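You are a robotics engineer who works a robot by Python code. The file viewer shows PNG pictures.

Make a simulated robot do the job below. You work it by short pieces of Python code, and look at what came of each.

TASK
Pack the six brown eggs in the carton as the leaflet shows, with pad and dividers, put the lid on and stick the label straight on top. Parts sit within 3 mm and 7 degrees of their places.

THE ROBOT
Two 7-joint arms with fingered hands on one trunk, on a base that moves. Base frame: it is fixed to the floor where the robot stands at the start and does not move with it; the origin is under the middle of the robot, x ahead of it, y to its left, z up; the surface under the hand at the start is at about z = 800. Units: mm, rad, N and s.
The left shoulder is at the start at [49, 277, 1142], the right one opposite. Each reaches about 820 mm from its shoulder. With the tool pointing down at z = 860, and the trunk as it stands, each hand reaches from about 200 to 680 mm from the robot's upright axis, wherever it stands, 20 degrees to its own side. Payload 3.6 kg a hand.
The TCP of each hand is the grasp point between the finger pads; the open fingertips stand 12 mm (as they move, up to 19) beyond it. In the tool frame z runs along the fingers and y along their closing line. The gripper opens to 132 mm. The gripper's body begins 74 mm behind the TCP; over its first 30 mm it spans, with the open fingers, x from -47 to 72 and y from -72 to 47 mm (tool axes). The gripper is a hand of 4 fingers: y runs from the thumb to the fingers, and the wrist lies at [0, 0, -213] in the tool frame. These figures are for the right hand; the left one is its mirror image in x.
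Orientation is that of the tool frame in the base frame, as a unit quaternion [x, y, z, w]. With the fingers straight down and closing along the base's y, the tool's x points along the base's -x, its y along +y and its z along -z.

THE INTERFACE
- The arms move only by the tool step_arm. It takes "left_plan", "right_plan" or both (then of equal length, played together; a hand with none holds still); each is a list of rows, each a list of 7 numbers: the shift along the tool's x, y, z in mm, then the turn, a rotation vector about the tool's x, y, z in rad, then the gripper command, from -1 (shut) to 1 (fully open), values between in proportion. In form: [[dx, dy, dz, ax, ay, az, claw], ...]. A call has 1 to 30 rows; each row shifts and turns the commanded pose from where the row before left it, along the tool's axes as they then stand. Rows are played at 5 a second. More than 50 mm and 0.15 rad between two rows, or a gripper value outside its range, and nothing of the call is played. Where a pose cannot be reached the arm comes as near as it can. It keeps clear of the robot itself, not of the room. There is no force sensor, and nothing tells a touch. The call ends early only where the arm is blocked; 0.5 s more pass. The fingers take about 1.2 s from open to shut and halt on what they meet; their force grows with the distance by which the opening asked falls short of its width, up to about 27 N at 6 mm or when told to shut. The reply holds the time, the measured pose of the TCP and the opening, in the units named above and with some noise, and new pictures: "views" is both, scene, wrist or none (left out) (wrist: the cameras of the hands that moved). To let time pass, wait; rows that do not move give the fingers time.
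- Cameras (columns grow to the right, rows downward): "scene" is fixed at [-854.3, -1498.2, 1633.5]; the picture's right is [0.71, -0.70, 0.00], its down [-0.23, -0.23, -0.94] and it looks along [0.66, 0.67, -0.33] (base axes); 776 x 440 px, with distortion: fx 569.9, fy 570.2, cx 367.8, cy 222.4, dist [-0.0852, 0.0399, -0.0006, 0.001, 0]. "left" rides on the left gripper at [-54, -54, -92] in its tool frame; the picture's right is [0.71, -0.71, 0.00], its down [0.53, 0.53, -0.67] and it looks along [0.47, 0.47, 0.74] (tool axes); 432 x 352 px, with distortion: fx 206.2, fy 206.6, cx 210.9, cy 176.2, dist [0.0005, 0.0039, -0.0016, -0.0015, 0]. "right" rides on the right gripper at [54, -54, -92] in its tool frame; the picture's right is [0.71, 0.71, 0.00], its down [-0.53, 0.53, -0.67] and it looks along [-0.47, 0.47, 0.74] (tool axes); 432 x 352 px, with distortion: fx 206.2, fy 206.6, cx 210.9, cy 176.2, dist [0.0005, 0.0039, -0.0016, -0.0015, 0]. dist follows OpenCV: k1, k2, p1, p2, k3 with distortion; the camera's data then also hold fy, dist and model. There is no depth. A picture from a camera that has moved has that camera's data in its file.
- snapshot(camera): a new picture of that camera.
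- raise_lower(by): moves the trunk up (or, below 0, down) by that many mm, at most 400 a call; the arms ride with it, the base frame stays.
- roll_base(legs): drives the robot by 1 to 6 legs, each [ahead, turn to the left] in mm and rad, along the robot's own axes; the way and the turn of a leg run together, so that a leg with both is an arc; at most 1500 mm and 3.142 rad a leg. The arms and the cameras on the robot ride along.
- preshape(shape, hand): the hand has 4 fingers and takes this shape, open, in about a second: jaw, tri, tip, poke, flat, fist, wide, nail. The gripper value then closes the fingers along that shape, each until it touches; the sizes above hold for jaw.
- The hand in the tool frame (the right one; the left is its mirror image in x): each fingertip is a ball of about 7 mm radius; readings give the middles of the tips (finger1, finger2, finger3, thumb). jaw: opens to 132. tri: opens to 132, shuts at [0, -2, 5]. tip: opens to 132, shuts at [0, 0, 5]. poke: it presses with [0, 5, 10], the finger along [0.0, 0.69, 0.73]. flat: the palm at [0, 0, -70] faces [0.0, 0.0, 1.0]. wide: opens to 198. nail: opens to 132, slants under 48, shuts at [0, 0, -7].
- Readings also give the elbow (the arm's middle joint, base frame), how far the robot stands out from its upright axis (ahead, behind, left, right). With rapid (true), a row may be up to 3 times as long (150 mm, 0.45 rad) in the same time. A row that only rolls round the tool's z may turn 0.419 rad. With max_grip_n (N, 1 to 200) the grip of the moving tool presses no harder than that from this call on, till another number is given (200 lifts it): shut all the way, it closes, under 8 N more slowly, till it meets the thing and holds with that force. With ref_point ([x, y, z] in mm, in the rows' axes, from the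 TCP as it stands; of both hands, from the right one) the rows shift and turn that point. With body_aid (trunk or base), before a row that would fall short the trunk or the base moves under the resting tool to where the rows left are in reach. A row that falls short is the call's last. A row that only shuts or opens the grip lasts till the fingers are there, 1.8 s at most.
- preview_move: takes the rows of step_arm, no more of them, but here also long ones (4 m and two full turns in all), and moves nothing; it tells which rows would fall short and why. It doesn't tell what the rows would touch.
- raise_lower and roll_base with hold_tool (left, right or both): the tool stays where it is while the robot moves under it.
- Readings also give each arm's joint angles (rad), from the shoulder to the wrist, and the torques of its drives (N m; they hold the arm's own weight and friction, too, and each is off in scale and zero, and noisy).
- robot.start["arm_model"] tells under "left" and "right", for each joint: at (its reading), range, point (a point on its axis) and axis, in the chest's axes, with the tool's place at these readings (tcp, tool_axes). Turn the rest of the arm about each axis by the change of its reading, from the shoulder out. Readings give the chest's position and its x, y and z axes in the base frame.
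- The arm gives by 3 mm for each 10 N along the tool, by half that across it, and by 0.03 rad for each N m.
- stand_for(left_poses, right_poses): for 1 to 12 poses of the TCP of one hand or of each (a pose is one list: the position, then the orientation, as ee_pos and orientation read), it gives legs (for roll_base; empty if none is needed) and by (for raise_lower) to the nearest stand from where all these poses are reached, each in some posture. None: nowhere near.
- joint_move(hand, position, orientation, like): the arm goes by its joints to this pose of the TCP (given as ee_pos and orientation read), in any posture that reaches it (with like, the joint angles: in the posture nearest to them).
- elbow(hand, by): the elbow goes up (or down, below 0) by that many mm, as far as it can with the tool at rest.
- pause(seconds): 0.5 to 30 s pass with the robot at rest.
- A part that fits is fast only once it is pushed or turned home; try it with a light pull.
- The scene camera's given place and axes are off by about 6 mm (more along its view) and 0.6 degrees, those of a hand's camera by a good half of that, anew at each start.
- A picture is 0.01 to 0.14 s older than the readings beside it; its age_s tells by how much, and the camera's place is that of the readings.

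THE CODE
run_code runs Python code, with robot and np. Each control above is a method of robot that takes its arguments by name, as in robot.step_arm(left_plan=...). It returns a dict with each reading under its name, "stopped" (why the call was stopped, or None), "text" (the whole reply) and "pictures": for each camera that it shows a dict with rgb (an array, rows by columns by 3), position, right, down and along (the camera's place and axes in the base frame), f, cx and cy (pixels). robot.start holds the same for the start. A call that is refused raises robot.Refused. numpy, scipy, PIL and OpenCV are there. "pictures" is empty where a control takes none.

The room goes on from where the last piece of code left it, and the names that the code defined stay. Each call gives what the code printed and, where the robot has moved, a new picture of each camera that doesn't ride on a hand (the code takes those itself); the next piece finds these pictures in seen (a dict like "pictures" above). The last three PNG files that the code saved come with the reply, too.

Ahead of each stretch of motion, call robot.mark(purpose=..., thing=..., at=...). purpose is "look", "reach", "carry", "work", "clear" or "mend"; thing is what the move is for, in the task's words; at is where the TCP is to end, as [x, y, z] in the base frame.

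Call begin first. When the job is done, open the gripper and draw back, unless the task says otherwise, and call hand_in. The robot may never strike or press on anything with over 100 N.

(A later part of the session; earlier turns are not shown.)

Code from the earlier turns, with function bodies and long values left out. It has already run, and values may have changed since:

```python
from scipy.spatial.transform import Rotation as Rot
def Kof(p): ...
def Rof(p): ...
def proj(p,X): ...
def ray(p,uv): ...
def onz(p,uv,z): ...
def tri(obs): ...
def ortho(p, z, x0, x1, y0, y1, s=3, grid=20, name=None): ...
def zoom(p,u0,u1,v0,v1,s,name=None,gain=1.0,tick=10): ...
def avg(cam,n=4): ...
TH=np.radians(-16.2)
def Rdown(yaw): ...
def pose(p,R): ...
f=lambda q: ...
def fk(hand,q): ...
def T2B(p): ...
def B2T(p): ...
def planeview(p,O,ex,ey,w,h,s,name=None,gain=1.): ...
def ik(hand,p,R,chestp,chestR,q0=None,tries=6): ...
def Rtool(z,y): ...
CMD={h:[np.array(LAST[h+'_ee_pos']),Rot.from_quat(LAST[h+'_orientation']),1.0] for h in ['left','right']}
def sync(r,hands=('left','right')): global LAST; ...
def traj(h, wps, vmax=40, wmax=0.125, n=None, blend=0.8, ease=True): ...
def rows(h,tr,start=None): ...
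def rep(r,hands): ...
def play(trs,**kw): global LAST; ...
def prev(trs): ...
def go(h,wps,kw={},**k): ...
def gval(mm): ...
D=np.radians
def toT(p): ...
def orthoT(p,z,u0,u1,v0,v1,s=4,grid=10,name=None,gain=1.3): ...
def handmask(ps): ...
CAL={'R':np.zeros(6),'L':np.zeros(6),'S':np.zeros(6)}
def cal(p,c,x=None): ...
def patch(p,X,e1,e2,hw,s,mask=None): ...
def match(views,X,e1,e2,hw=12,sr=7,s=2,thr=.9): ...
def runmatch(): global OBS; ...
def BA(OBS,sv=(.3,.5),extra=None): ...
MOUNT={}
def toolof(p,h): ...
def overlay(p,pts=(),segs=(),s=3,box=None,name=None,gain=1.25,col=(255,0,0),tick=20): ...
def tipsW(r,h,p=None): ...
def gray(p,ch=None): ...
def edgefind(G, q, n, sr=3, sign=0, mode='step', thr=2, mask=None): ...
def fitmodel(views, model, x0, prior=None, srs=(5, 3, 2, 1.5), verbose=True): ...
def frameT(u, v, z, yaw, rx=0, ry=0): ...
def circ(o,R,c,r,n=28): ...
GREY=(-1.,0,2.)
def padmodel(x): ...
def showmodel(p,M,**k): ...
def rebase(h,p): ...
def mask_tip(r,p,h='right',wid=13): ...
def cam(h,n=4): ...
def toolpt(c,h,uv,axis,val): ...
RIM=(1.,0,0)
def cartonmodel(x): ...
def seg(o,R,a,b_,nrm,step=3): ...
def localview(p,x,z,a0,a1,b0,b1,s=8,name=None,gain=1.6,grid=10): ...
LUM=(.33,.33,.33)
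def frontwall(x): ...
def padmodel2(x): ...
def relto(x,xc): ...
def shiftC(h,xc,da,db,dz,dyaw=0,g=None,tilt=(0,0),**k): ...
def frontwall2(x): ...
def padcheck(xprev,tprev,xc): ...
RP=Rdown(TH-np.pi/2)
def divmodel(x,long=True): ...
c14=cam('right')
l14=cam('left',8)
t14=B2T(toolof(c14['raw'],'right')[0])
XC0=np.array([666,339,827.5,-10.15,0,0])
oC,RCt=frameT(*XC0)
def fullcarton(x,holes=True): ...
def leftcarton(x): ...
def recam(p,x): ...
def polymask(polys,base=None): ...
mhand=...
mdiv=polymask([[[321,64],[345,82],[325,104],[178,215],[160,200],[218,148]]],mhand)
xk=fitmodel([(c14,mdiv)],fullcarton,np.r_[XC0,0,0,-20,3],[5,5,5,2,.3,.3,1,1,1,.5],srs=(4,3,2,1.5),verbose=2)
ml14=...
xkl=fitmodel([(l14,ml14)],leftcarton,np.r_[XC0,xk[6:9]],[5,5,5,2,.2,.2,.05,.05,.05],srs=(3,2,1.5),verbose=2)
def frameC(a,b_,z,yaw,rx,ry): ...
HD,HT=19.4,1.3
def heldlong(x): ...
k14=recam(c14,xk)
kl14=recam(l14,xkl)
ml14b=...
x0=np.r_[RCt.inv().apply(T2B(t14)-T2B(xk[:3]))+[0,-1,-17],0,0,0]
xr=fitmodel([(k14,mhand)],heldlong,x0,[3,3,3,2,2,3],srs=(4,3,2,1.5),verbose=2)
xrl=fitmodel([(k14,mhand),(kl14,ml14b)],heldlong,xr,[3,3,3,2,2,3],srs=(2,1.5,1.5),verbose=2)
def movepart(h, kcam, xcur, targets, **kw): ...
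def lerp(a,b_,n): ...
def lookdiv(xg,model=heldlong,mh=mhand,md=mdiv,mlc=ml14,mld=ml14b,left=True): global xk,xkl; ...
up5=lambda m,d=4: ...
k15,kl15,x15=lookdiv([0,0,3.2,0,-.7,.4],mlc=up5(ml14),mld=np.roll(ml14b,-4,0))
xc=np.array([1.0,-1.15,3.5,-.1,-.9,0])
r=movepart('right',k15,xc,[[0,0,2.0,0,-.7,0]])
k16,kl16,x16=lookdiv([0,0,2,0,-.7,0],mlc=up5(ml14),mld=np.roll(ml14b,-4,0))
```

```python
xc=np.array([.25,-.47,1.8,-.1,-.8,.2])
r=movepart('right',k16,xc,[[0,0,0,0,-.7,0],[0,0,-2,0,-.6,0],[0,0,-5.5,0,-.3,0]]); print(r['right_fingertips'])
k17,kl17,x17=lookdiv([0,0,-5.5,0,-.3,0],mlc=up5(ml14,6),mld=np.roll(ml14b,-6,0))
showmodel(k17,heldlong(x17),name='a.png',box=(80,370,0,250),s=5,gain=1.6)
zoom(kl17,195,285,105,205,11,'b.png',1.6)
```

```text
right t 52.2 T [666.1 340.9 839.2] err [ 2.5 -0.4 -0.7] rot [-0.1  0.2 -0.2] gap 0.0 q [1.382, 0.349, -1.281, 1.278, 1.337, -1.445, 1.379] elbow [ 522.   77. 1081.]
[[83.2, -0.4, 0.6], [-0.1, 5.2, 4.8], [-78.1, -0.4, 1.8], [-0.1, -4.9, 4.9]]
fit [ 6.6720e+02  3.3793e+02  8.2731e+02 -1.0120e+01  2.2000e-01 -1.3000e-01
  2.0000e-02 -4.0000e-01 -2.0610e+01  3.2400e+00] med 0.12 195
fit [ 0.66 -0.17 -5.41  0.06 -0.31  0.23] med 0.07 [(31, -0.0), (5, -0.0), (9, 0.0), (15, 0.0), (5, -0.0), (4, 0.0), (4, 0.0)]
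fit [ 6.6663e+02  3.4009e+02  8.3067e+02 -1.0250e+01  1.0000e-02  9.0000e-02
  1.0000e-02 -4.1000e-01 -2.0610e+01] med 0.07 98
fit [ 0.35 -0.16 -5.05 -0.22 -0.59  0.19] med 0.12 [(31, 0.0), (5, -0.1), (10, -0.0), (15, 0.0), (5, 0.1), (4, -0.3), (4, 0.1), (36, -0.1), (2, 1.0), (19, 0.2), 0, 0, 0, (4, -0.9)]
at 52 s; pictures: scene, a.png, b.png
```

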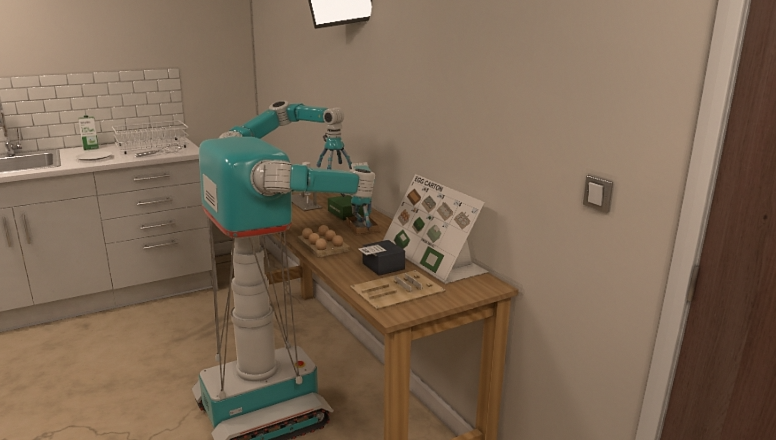

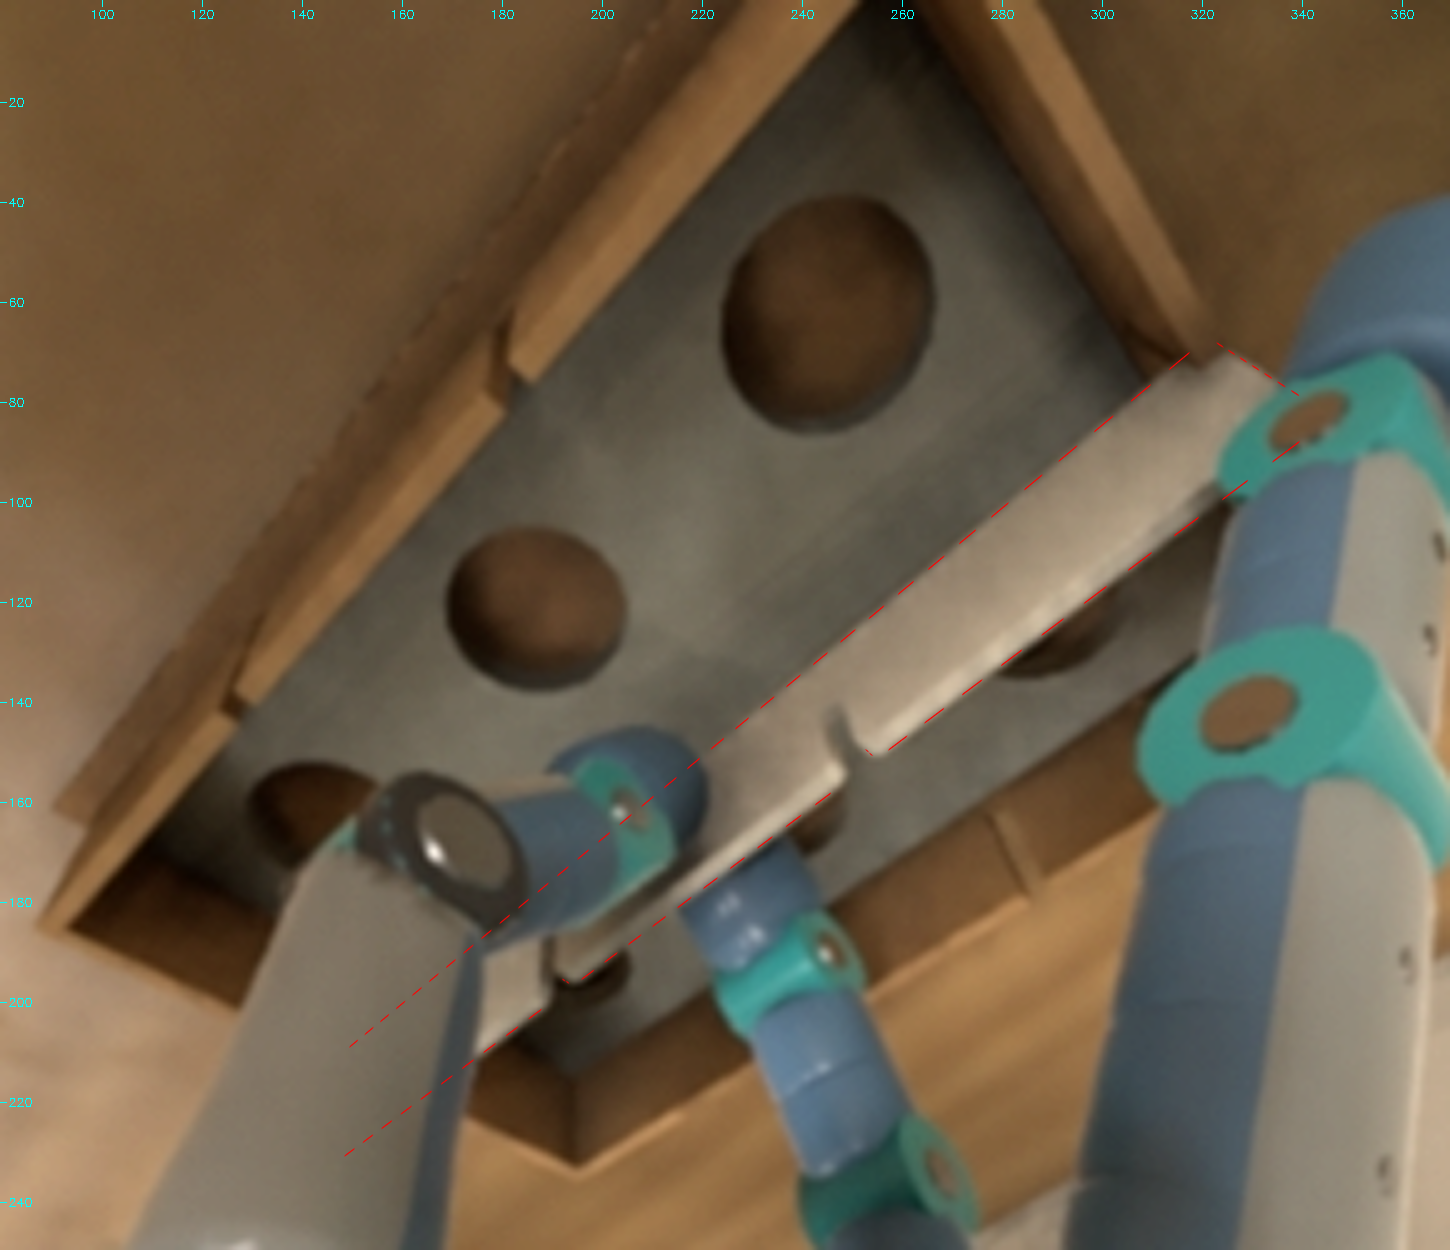

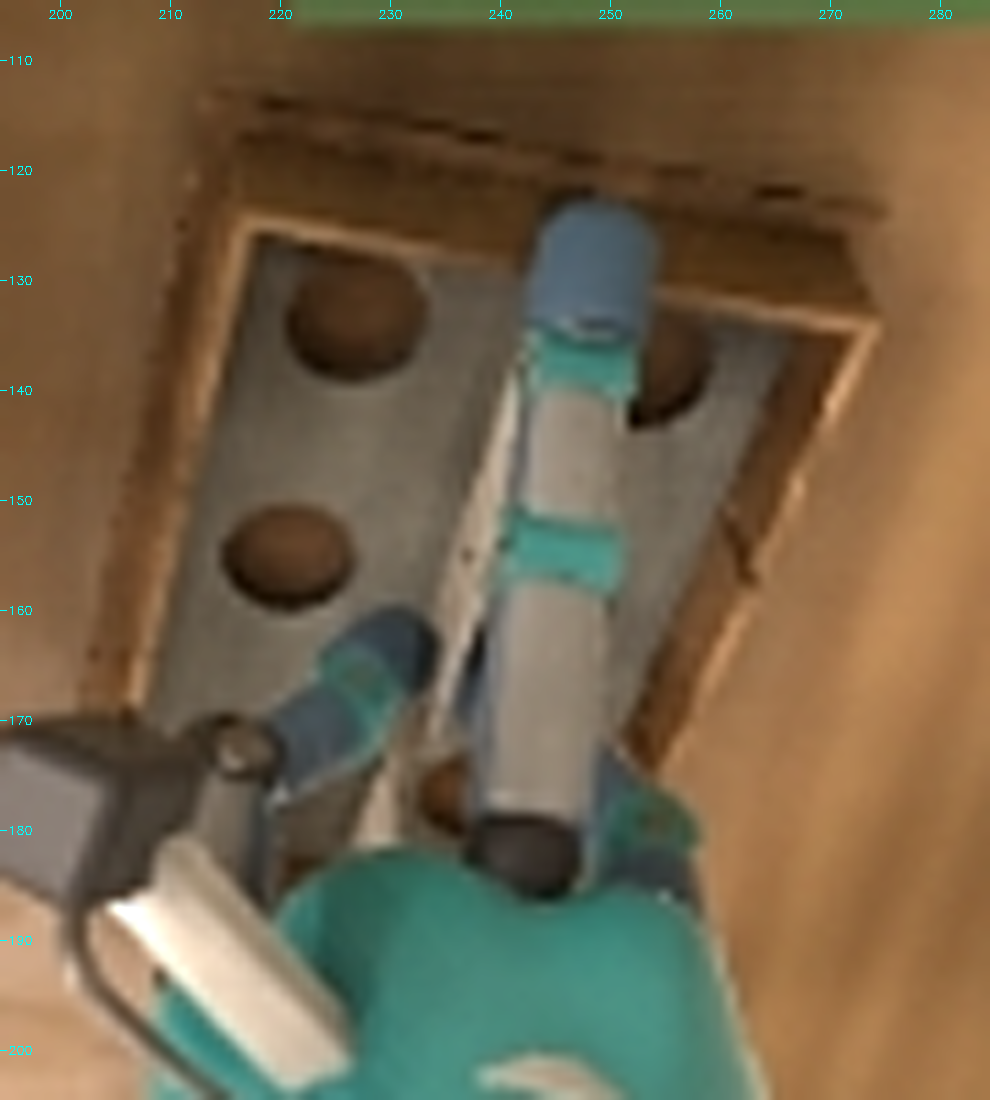

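```python
xc=np.array([.35,-.17,-5.2,0,-.4,.2])
r=movepart('right',k17,xc,lerp(xc,[0,0,-22.3,0,0,0],4)); print(r['right_fingertips'])
k18,kl18,x18=lookdiv([0,0,-20.6,0,0,0],mlc=up5(ml14,10),left=False)
showmodel(k18,heldlong(x18),name='a.png',box=(60,390,0,270),s=4,gain=1.6)
zoom(kl18,195,285,105,205,11,'b.png',1.6)
```

```text
right t 53.3 T [666.  341.  824.7] err [ 2.8 -0.4  1.9] rot [ 0.1  0.  -0.4] gap 0.0 q [1.37, 0.342, -1.314, 1.265, 1.333, -1.4, 1.381] elbow [ 521.   81. 1077.]
[[83.2, -0.4, 0.6], [-0.1, 5.2, 4.8], [-78.1, -0.4, 1.8], [-0.1, -4.9, 4.9]]
fit [ 6.6571e+02  3.4187e+02  8.2837e+02 -1.0370e+01  1.5000e-01 -2.5000e-01
  2.0000e-02 -4.0000e-01 -2.0610e+01  3.2400e+00] med 0.13 193
fit [ -0.23  -0.95 -19.09  -0.08  -0.32   0.02] med 0.07 [(31, -0.0), (5, -0.1), (10, 0.1), (14, -0.0), 0, (4, 0.0), (4, -0.1)]
fit [ 6.6695e+02  3.4230e+02  8.3041e+02 -1.0460e+01  3.0000e-02  7.0000e-02
  2.0000e-02 -4.1000e-01 -2.0610e+01] med 0.08 87
at 53 s; pictures: scene, a.png, b.png
```

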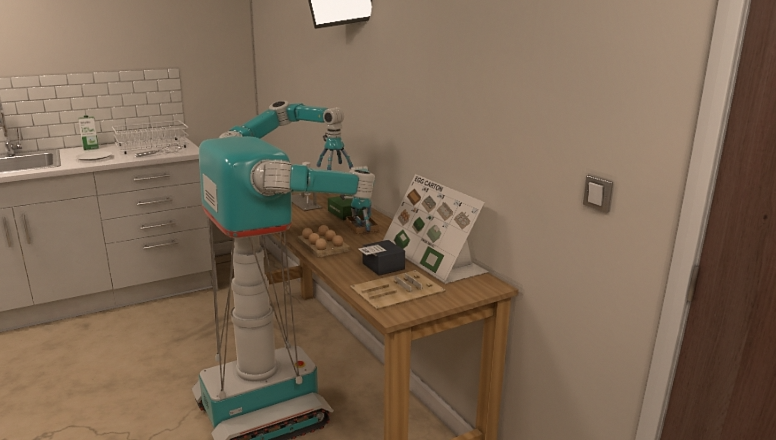

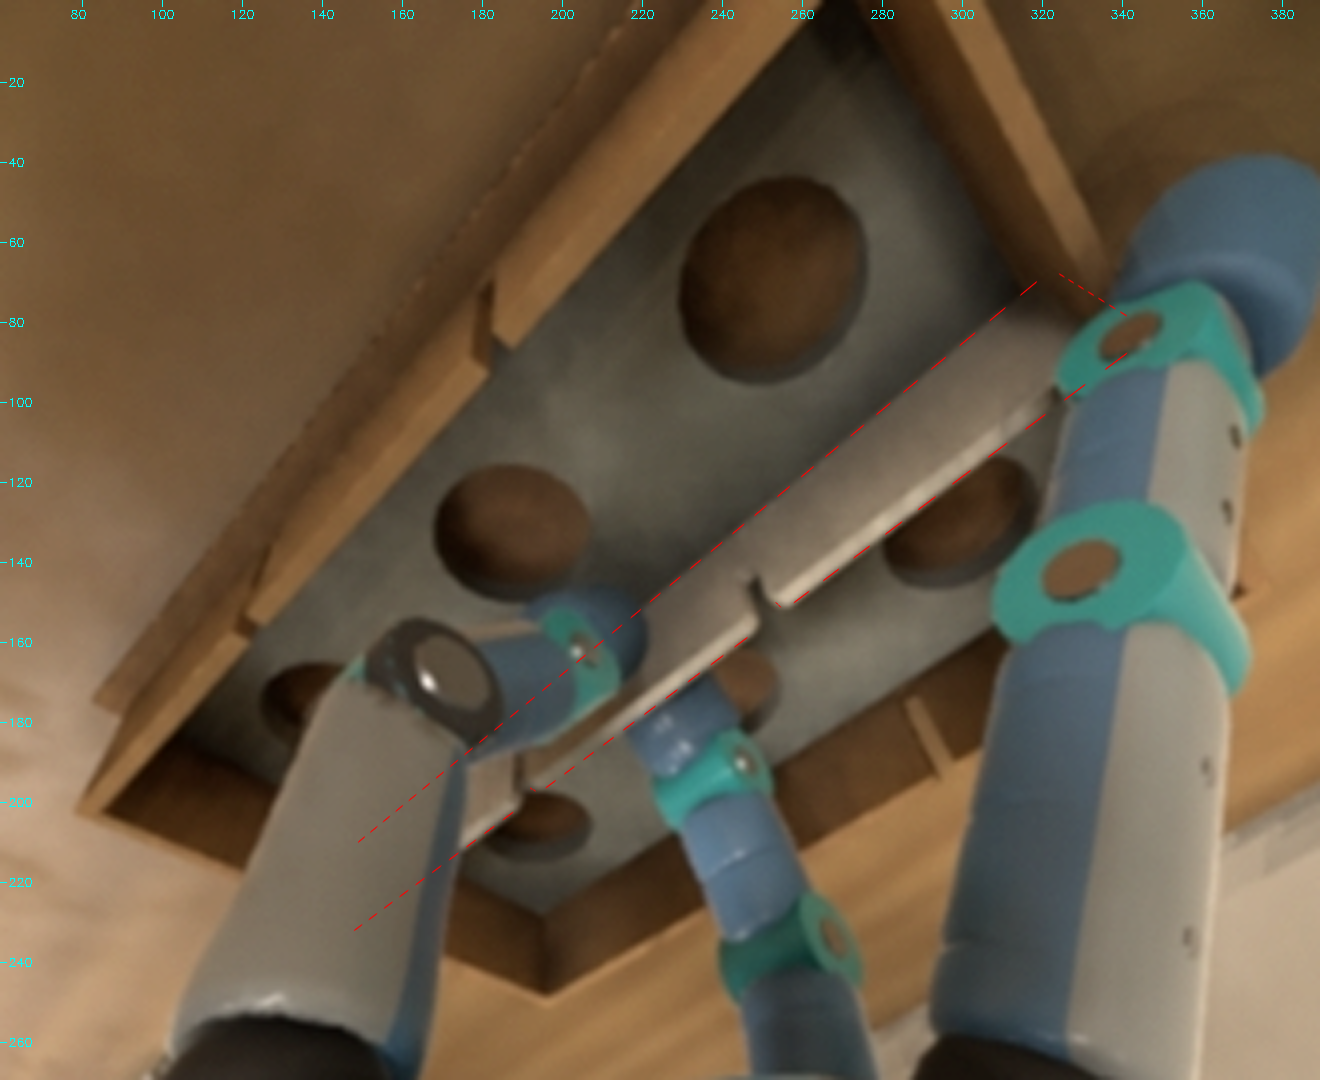

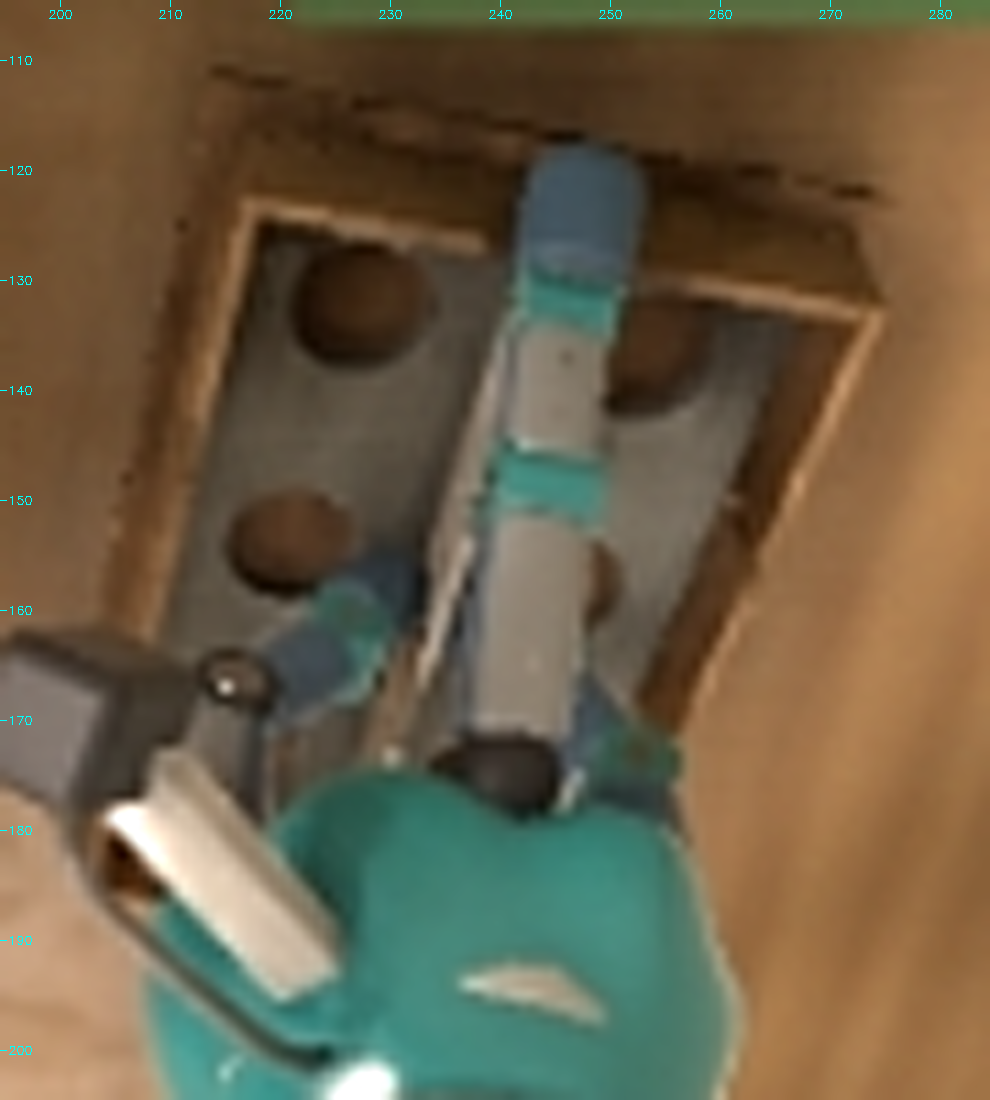

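```python
robot.mark(purpose='clear',thing='long divider',at=[float(x) for x in CMD['right'][0]+[0,0,45]])
r=go('right',[(CMD['right'][0]+[0,0,1.5],None,gval(20))],n=2); print(r['right_fingertips'])
r=go('right',[(CMD['right'][0]+[0,0,42],None,None)],vmax=20); print(r['right_fingertips'])
c19=cam('right'); m19=mask_tip(r,c19); l19=cam('left',8)
xk=fitmodel([(c19,m19)],fullcarton,np.r_[xk[:3],xk[3],0,0,xk[6:]],[5,5,5,2,.3,.3,.3,.3,.5,.2],srs=(4,3,2,1.5),verbose=2)
k19=recam(c19,xk)
xdl=fitmodel([(k19,m19)],divmodel,np.r_[XC0,75,1.3,19.4,2.4],[3,3,3,2,2,.1,.5,.1,.1,.3],srs=(2,1.5),verbose=2); print(relto(xdl,XC0))
showmodel(k19,divmodel(xdl)+fullcarton(np.r_[XC0,xk[6:]]),name='a.png',box=(90,350,0,220),s=5,gain=1.6)
localview(k19,XC0,0,-60,60,-85,85,8,'b.png',1.7,10)
```

```text
right t 54.9 T [665.7 342.  823. ] err [ 2.5  0.6 -1.3] rot [-0.   0.1 -0.2] gap 20.0 q [1.368, 0.344, -1.314, 1.271, 1.333, -1.4, 1.381] elbow [ 519.   78. 1078.]
[[94.9, -0.3, -8.5], [-0.2, 15.2, 5.2], [-92.9, 0.5, -6.1], [-0.3, -15.9, 4.9]]
right t 56.0 T [664.8 340.4 864.3] err [ 1.6 -1.  -2. ] rot [-0.   0.1 -0.2] gap 20.5 q [1.421, 0.379, -1.265, 1.325, 1.374, -1.47, 1.4] elbow [ 525.   75. 1098.]
[[95.7, 0.4, -9.4], [-0.2, 15.2, 5.2], [-95.4, 0.0, -8.3], [-0.3, -15.9, 4.9]]
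fit [ 6.6666e+02  3.4096e+02  8.2738e+02 -1.0270e+01  1.5000e-01  3.0000e-02
  1.0000e-02 -4.1000e-01 -2.0820e+01  3.1600e+00] med 0.11 [(2, -0.0), (11, -0.1), (14, 0.0), (9, -0.1), (11, -0.0), (14, 0.0), (6, 0.1), (6, -0.0), (6, -0.1), (6, 0.2), (10, -0.0), 0, (14, -0.0), (13, -0.1), 0, (28, 0.0), (28, 0.0), (19, 0.3), (28, 0.1), (28, 0.1)]
fit [ 6.6579e+02  3.3906e+02  8.2840e+02 -1.0860e+01 -1.7200e+00  5.0000e-02
  7.4400e+01  1.4200e+00  1.9470e+01  1.6700e+00] med 0.08 [(7, -0.0), (7, -0.1), (9, 0.0), (9, 0.1), (14, 0.0), (14, -0.0), 0, (6, 0.0), 0, 0, (6, 0.1), (6, 0.1), (25, -0.1), 0, (2, -0.0)]
[-0.21462323  0.01876587  0.89788217 -0.70598743]
at 56 s; pictures: scene, a.png, b.png
```

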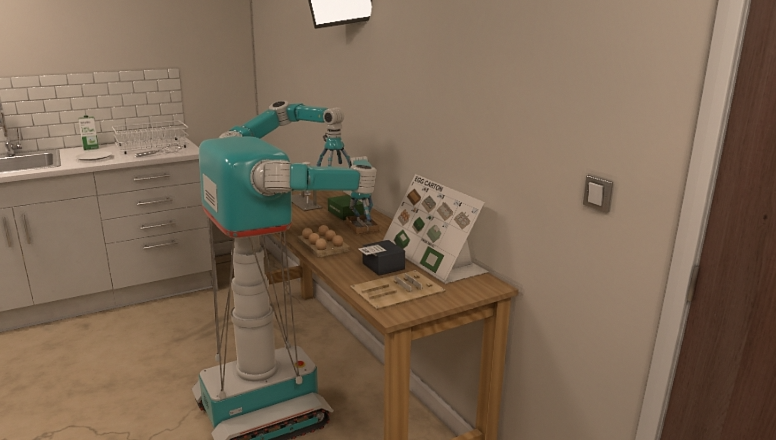

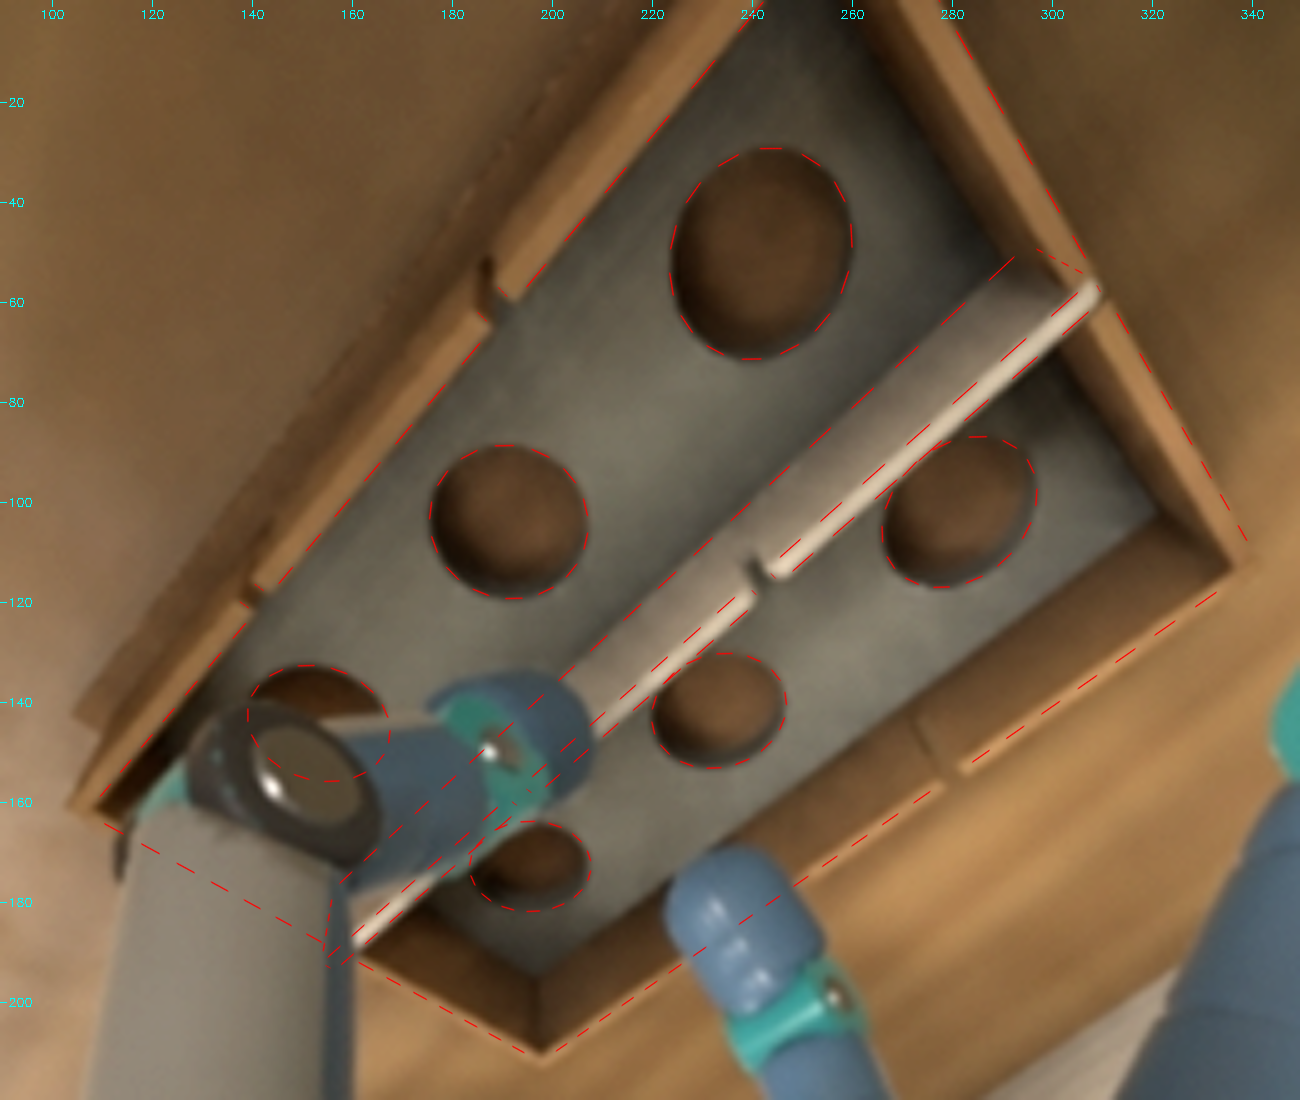

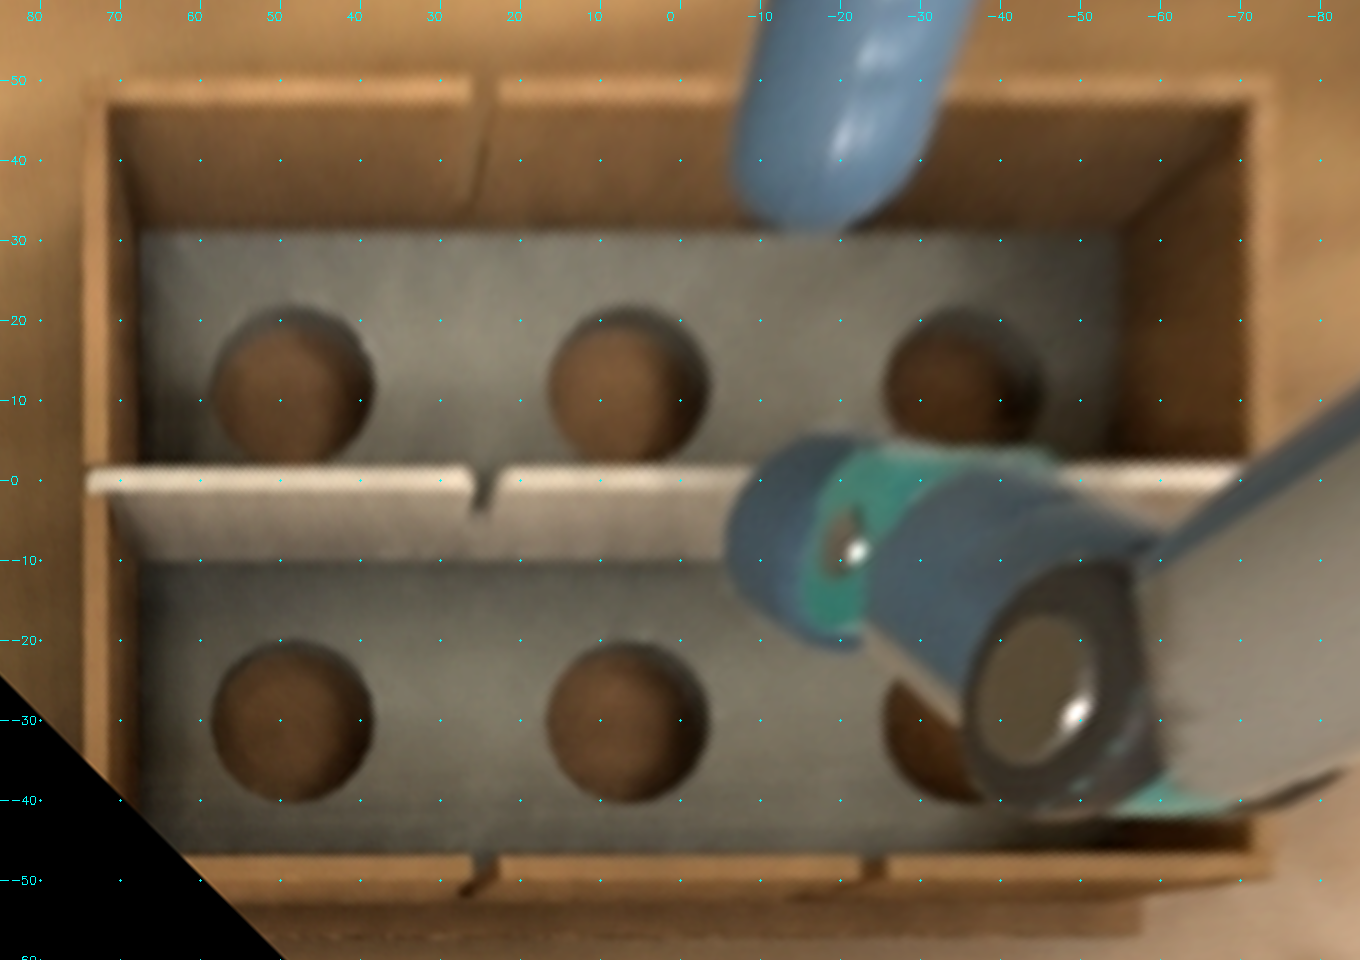

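```python
rebase('right',c19['raw']); XCn=xk[:6].copy()
robot.mark(purpose='reach',thing='short divider',at=[float(x) for x in T2B([547.2,-254.7,821])])
tr=traj('right',[(T2B([645,285,912]),None,None),(T2B([585,120,918]),RP,None),(T2B([548,-240,915]),RP,None),(T2B([547.2,-254.7,846]),RP,None,25)],vmax=42,blend=1.)
r=play({'right':tr}); print(r['right_fingertips'])
c20=cam('right'); m20=mask_tip(r,c20)
sm=lambda x:divmodel(x,False)
xs1=fitmodel([(c20,m20)],sm,[547.2,-241.7,823.6,0,0,0,50.4,1.4,19.4,1.7],[3,3,1.5,3,.01,.01,.5,.2,.05,.5],srs=(3,2,1.5),verbose=2)
showmodel(c20,sm(xs1),name='a.png'); print(B2T(toolof(c20['raw'],'right')[0]))
```

```text
right t 60.5 T [ 548.6 -255.6  845. ] err [ 1.4 -0.9 -1. ] rot [ 0.  -0.2 -0.2] gap 20.3 q [0.855, 1.705, -1.225, 1.513, 1.801, -1.147, -0.003] elbow [ 282. -226. 1172.]
[[95.7, 0.4, -9.4], [-0.2, 15.2, 5.2], [-95.4, 0.0, -8.3], [-0.3, -15.9, 4.9]]
fit [ 5.4771e+02 -2.4244e+02  8.2359e+02  2.0000e-02  0.0000e+00 -0.0000e+00
  5.0610e+01  1.3300e+00  1.9390e+01  1.7000e+00] med 0.06 [(10, 0.0), (14, 0.0), (14, -0.0), (14, -0.0), (6, 0.0), (6, 0.1), (24, 0.1), (1, -0.4), (8, -0.1)]
[ 548.00930977 -256.00115338  845.06628666]
at 60 s; pictures: scene, a.png
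```

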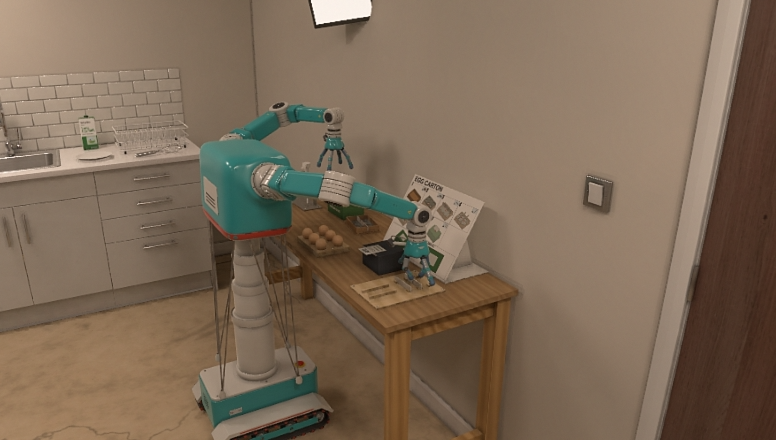

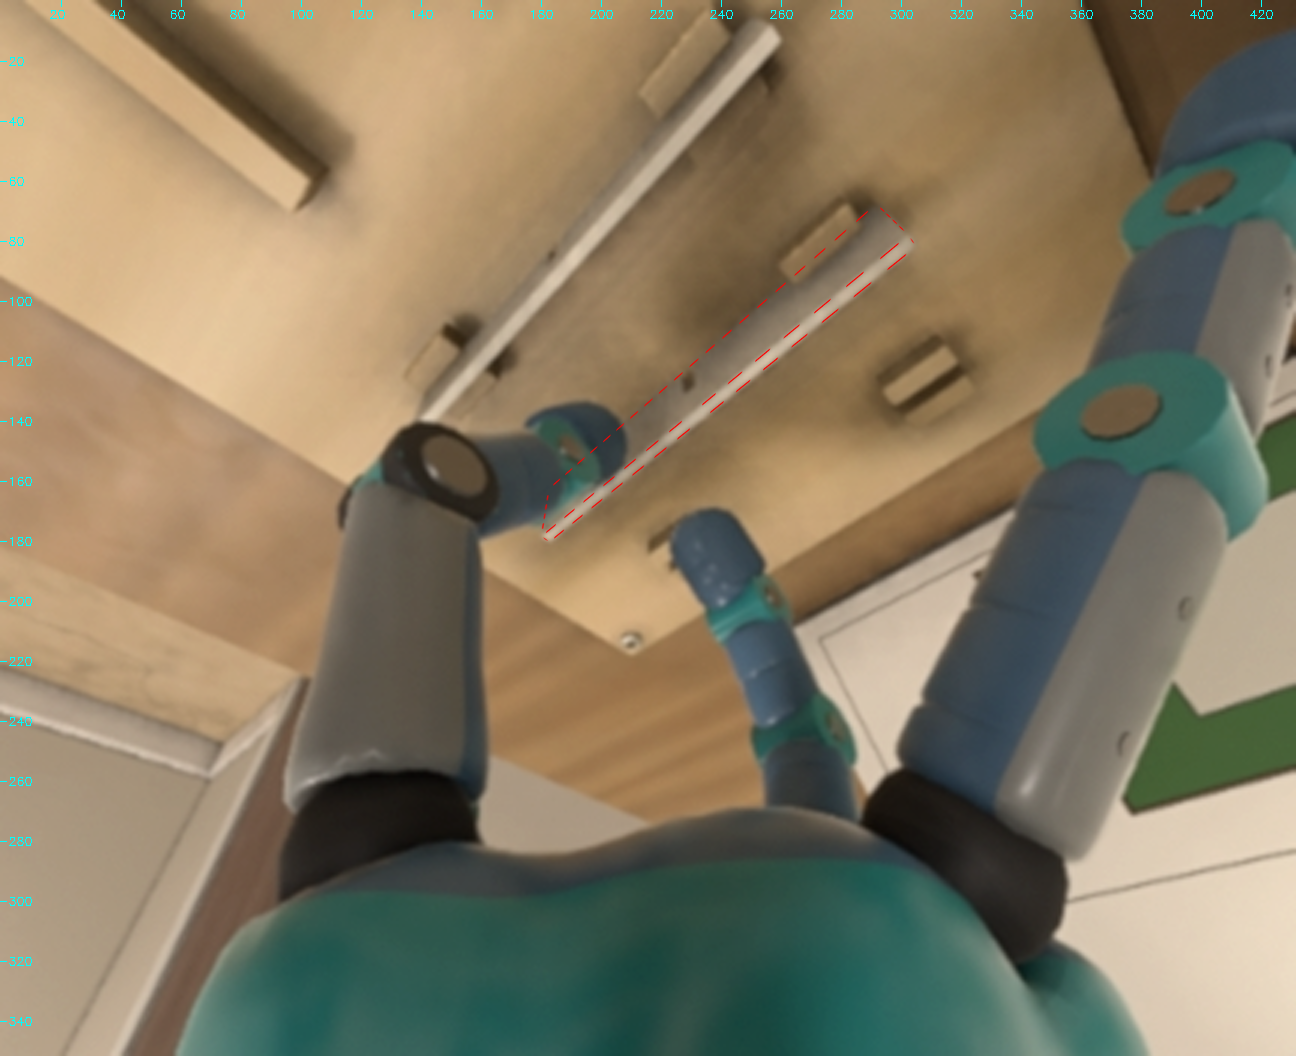

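```python
def pickshort(c,xs):
    rebase('right',c['raw'])
    r=go('right',[(T2B([xs[0],xs[1]-13,xs[2]-2.2]),Rdown(TH-np.pi/2+D(xs[3])),None)],vmax=12,kw=dict(max_grip_n=8))
    r=go('right',[(None,None,-1.)],n=1); print(r['right_fingertips'])
def carryshort(bb):
    o,R=frameT(*XCn[:4]); Q=Rdown(TH+D(XCn[3])); p0=CMD['right'][0]; t=B2T(p0)
    robot.mark(purpose='carry',thing='short divider',at=[float(x) for x in o+R.apply([13,bb,-2])])
    tr=traj('right',[(p0+[0,0,22],None,None,12),(T2B([t[0]+3,t[1]+6,920]),None,None,30),(T2B([590,120,922]),Rdown(TH-D(35)),None),(o+R.apply([5,bb-25,72]),Q,None),(o+R.apply([12,bb,26.5]),Q,None,18)],vmax=42,blend=1.)
    r=play({'right':tr}); print(r['right_fingertips'])
pickshort(c20,xs1); carryshort(24.3)
c21=cam('right'); l21=cam('left',8)
zoom(c21,0,432,0,352,3,'a.png',1.4,20); zoom(l21,185,295,105,215,10,'b.png',1.7,10)
```

```text
right t 61.6 T [ 549.4 -253.9  820.7] err [ 1.6  1.5 -0.7] rot [ 0.1 -0.1  0.3] gap 20.3 q [0.824, 1.667, -1.234, 1.494, 1.784, -1.105, -0.003] elbow [ 286. -226. 1162.]
right t 63.3 T [ 549.2 -254.3  820.4] err [ 1.5  1.2 -1. ] rot [ 0.1 -0.1  0.3] gap 0.0 q [0.824, 1.665, -1.234, 1.492, 1.782, -1.105, -0.003] elbow [ 287. -225. 1161.]
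[[90.2, 0.8, -4.2], [0.7, 5.0, 4.6], [-87.6, -0.5, -2.3], [0.1, -5.5, 4.9]]
right t 68.5 T [680.8 365.1 852.2] err [-2.   2.4 -1.7] rot [ 0.  -0.2  0.2] gap 0.0 q [1.475, 0.229, -1.265, 1.035, 1.431, -1.503, -0.304] elbow [ 521.  122. 1092.]
[[75.2, 0.2, 3.7], [-0.3, 6.3, 5.0], [-76.5, -0.1, 4.6], [0.0, -4.2, 5.4]]
at 68 s; pictures: scene, a.png, b.png
```

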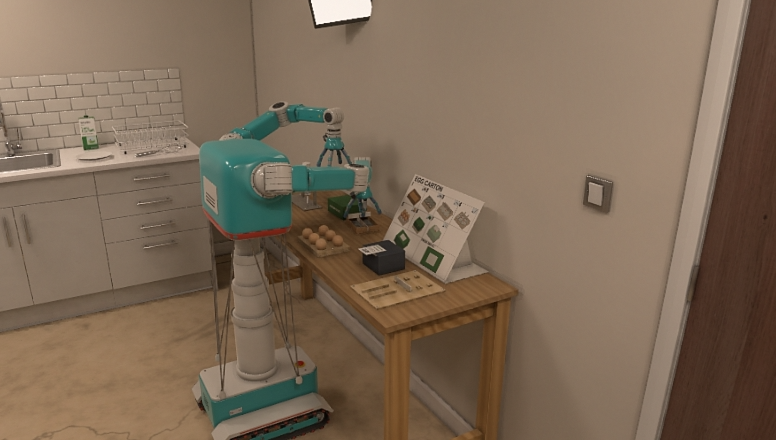

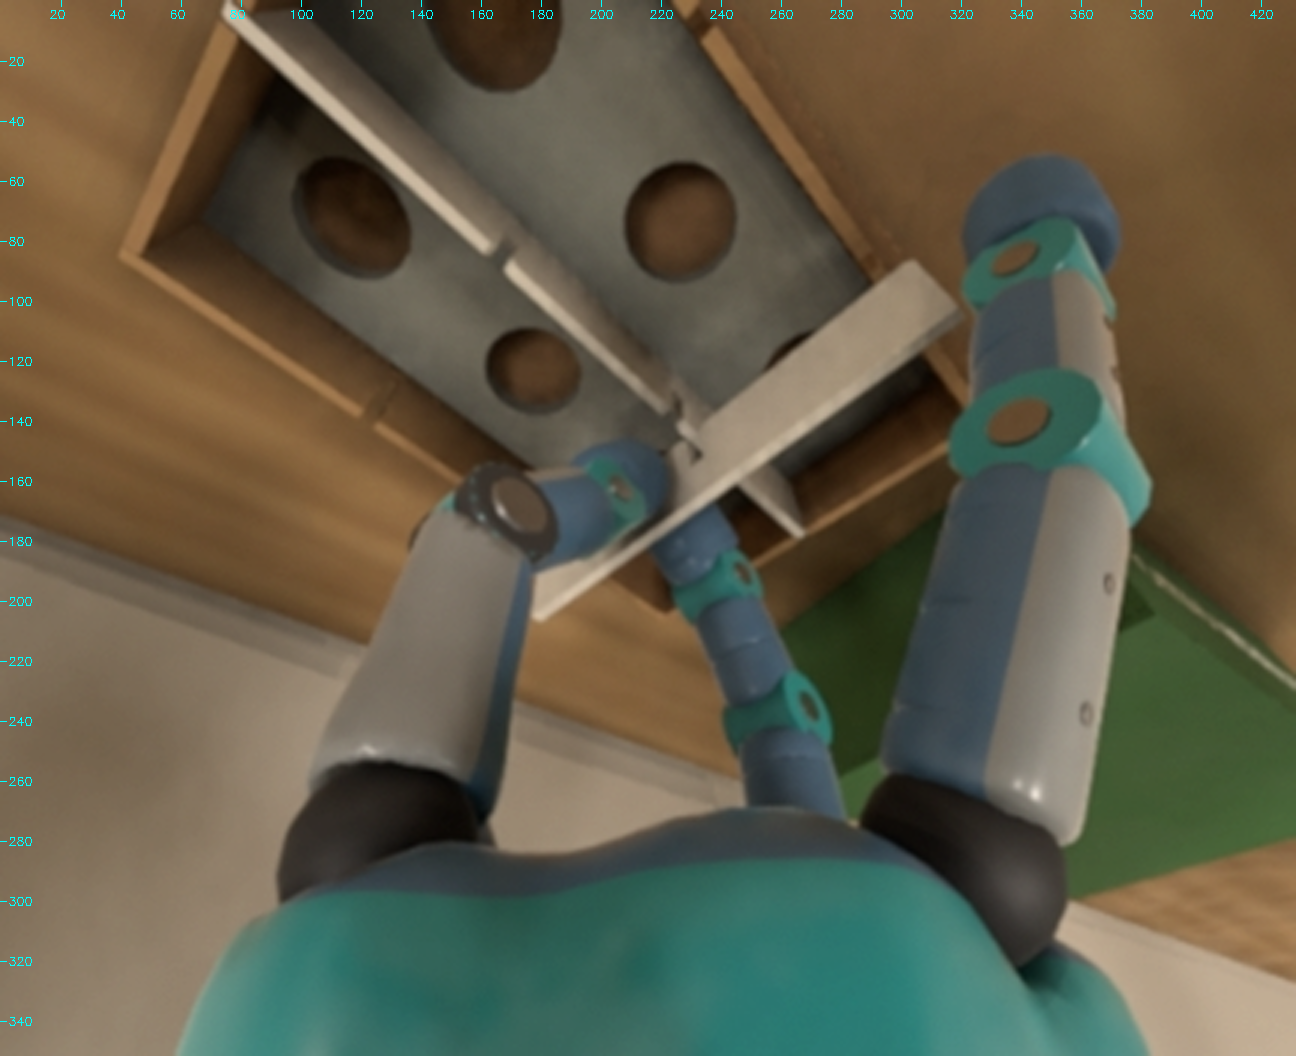

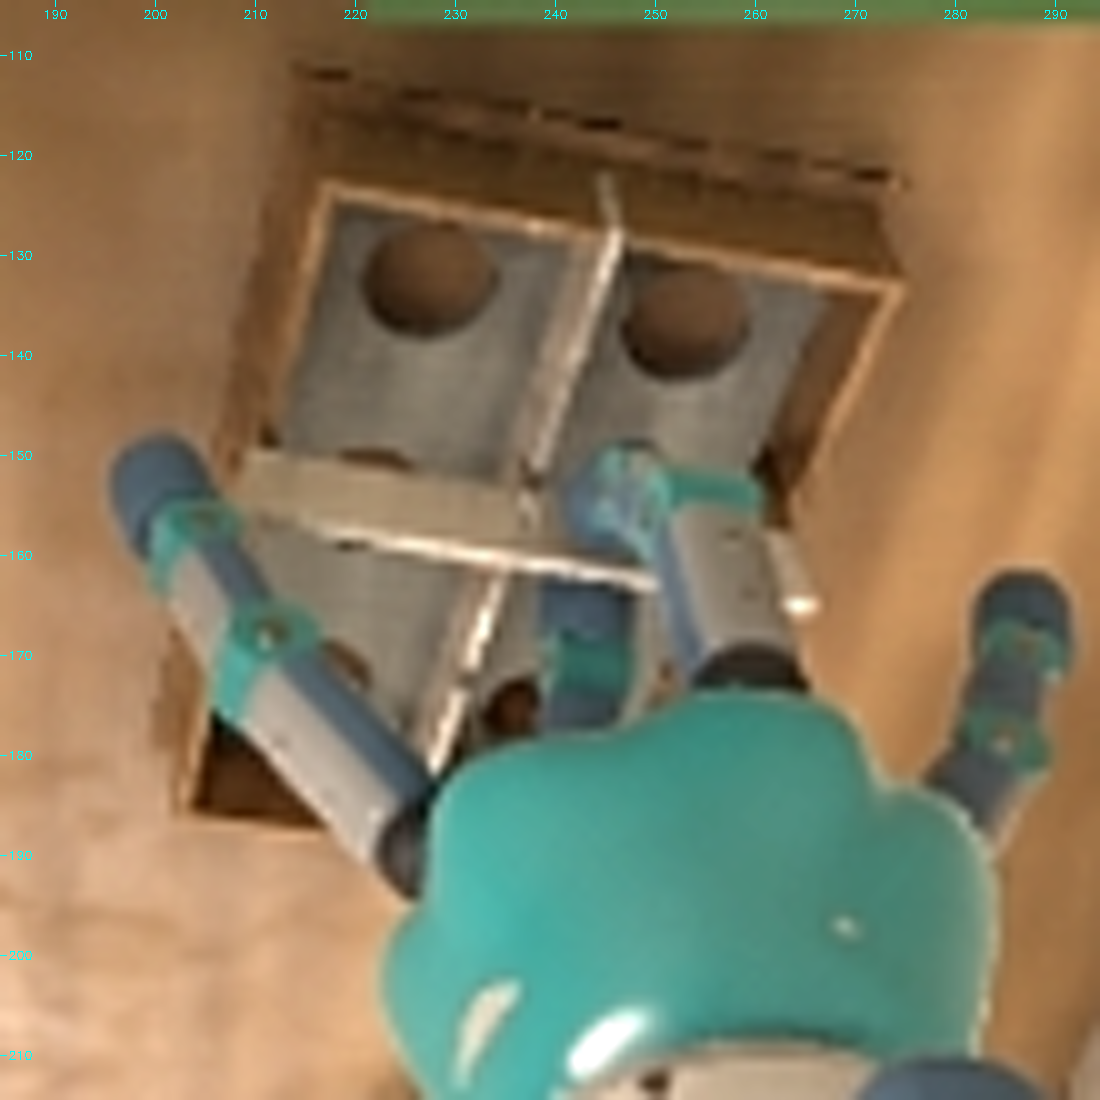

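```python
def carton2(x):
    o,R=frameT(*x[:6]); pa,pb,pz,wt=x[6:10]; pt=48.6; hl=1.5*pt; M=[]
    for a,b_ in [(-hl+4,-pt/2-4),(-pt/2+4,pt/2-4),(pt/2+4,hl-4)]:
        for s_ in (-1,1):
            M.append((*seg(o,R,[-pt+s_*wt/2,a,0],[-pt+s_*wt/2,b_,0],[s_,0,0],-10),-1,'step',RIM))
        M.append((*seg(o,R,[pt,a,0],[pt,b_,0],[1,0,0],-14),1,'ridge',RIM))
    for a,b_ in [(-pt+4,-4),(4,pt-4)]:
        for s_ in (-1,1): M.append((*seg(o,R,[a,-hl+s_*wt/2,0],[b_,-hl+s_*wt/2,0],[0,s_,0],-10),-1,'step',RIM))
        M.append((*seg(o,R,[a,hl,0],[b_,hl,0],[0,1,0],-14),1,'ridge',RIM))
    for a in (-.5,.5):
        for c in (-1,0,1): M.append((*circ(o,R,[pa+a*pt,pb+c*pt,pz],11.8),1,'step',GREY))
    return M
def heldshort(x,side=-1):
    o,R=frameC(*x[:6]); hl=50.5; M=[]; HT=1.35
    for a,b_ in [(-hl+2,-5),(5,hl-2)]: M.append((*seg(o,R,[a,side*HT,0],[b_,side*HT,0],[0,side,-1],-24),-1,'step',LUM))
    M.append((*seg(o,R,[-hl+2,-side*HT,HD],[hl-2,-side*HT,HD],[0,-side,1],-50),-1,'step',LUM))
    M.append((*seg(o,R,[-hl,side*HT,2],[-hl,side*HT,HD-2],[-1,0,0],-14),-1,'step',LUM))
    M.append((*seg(o,R,[hl,side*HT,HD-6],[hl,side*HT,HD-1],[1,0,0],-6),-1,'step',LUM))
    return M
mhandS=polymask([[[55,352],[98,258],[138,168],[160,150],[188,148],[208,142],[224,152],[224,165],[210,182],[178,193],[176,215],[172,278],[238,266],[236,235],[213,182],[237,165],[254,190],[280,245],[290,245],[312,150],[320,110],[318,70],[338,48],[370,52],[378,85],[388,170],[365,300],[395,352]]])
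mdivS=polymask([[[305,83],[323,102],[180,211],[170,198],[218,148]]],mhandS)
mlS=polymask([[[193,147],[207,146],[268,147],[268,170],[275,182],[281,160],[295,160],[290,352],[215,352],[221,190],[204,177]]])
def lookshort(xg,left=True,mlc=mlS):
    global xk,xkl
    c=cam('right'); l=cam('left',8)
    xk=fitmodel([(c,mdivS)],carton2,np.r_[XCn[:4],0,0,0,-.4,-20.7,3.1],[5,5,5,2,.3,.3,.1,.1,.2,.2],srs=(6,4,3,2,1.5))
    k=recam(c,xk)
    x=fitmodel([(k,mhandS)],heldshort,xg,[3,3,3,2,3,3],srs=(5,3,2,1.5),verbose=2)
    xkl=fitmodel([(l,mlc)],leftcarton2,np.r_[xkl[:6],xk[6:9]],[5,5,5,2,.2,.2,.05,.05,.05],srs=(3,2,1.5))
    return k,recam(l,xkl),x
def leftcarton2(x):
    M=cartonmodel(np.r_[x[:6],48.6,72.9,48.6]); o,R=frameT(*x[:6])
    for a in (-.5,.5):
        m=circ(o,R,[x[6]+a*48.6,x[7]+48.6,x[8]],11.8); M.append((m[0][13:],m[1][13:],m[2][13:],1,'step',GREY))
    return M
k21,kl21,x21=lookshort([-2,25,8,0,0,0])
showmodel(k21,heldshort(x21)+carton2(np.r_[XC0,xk[6:]]),name='a.png',box=(30,350,0,230),s=4,gain=1.5)
showmodel(kl21,heldshort(x21,1)+leftcarton2(np.r_[XC0,xk[6:9]]),name='b.png',box=(195,285,115,195),s=12,gain=1.4)
```

```text
fit [ 6.6759e+02  3.4181e+02  8.2872e+02 -1.0290e+01  2.0000e-02  2.4000e-01
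 -9.0000e-02 -3.5000e-01 -2.0660e+01  2.9000e+00] med 0.1 187
fit [-3.53 24.61  9.94  0.07 -2.9  -0.69] med 0.06 [(24, 0.0), (1, 0.4), (40, -0.0), (14, -0.0), 0]
fit [ 6.6728e+02  3.4208e+02  8.3076e+02 -1.0220e+01 -1.2000e-01  1.4000e-01
 -9.0000e-02 -3.6000e-01 -2.0660e+01] med 0.06 97
at 68 s; pictures: a.png, b.png
```

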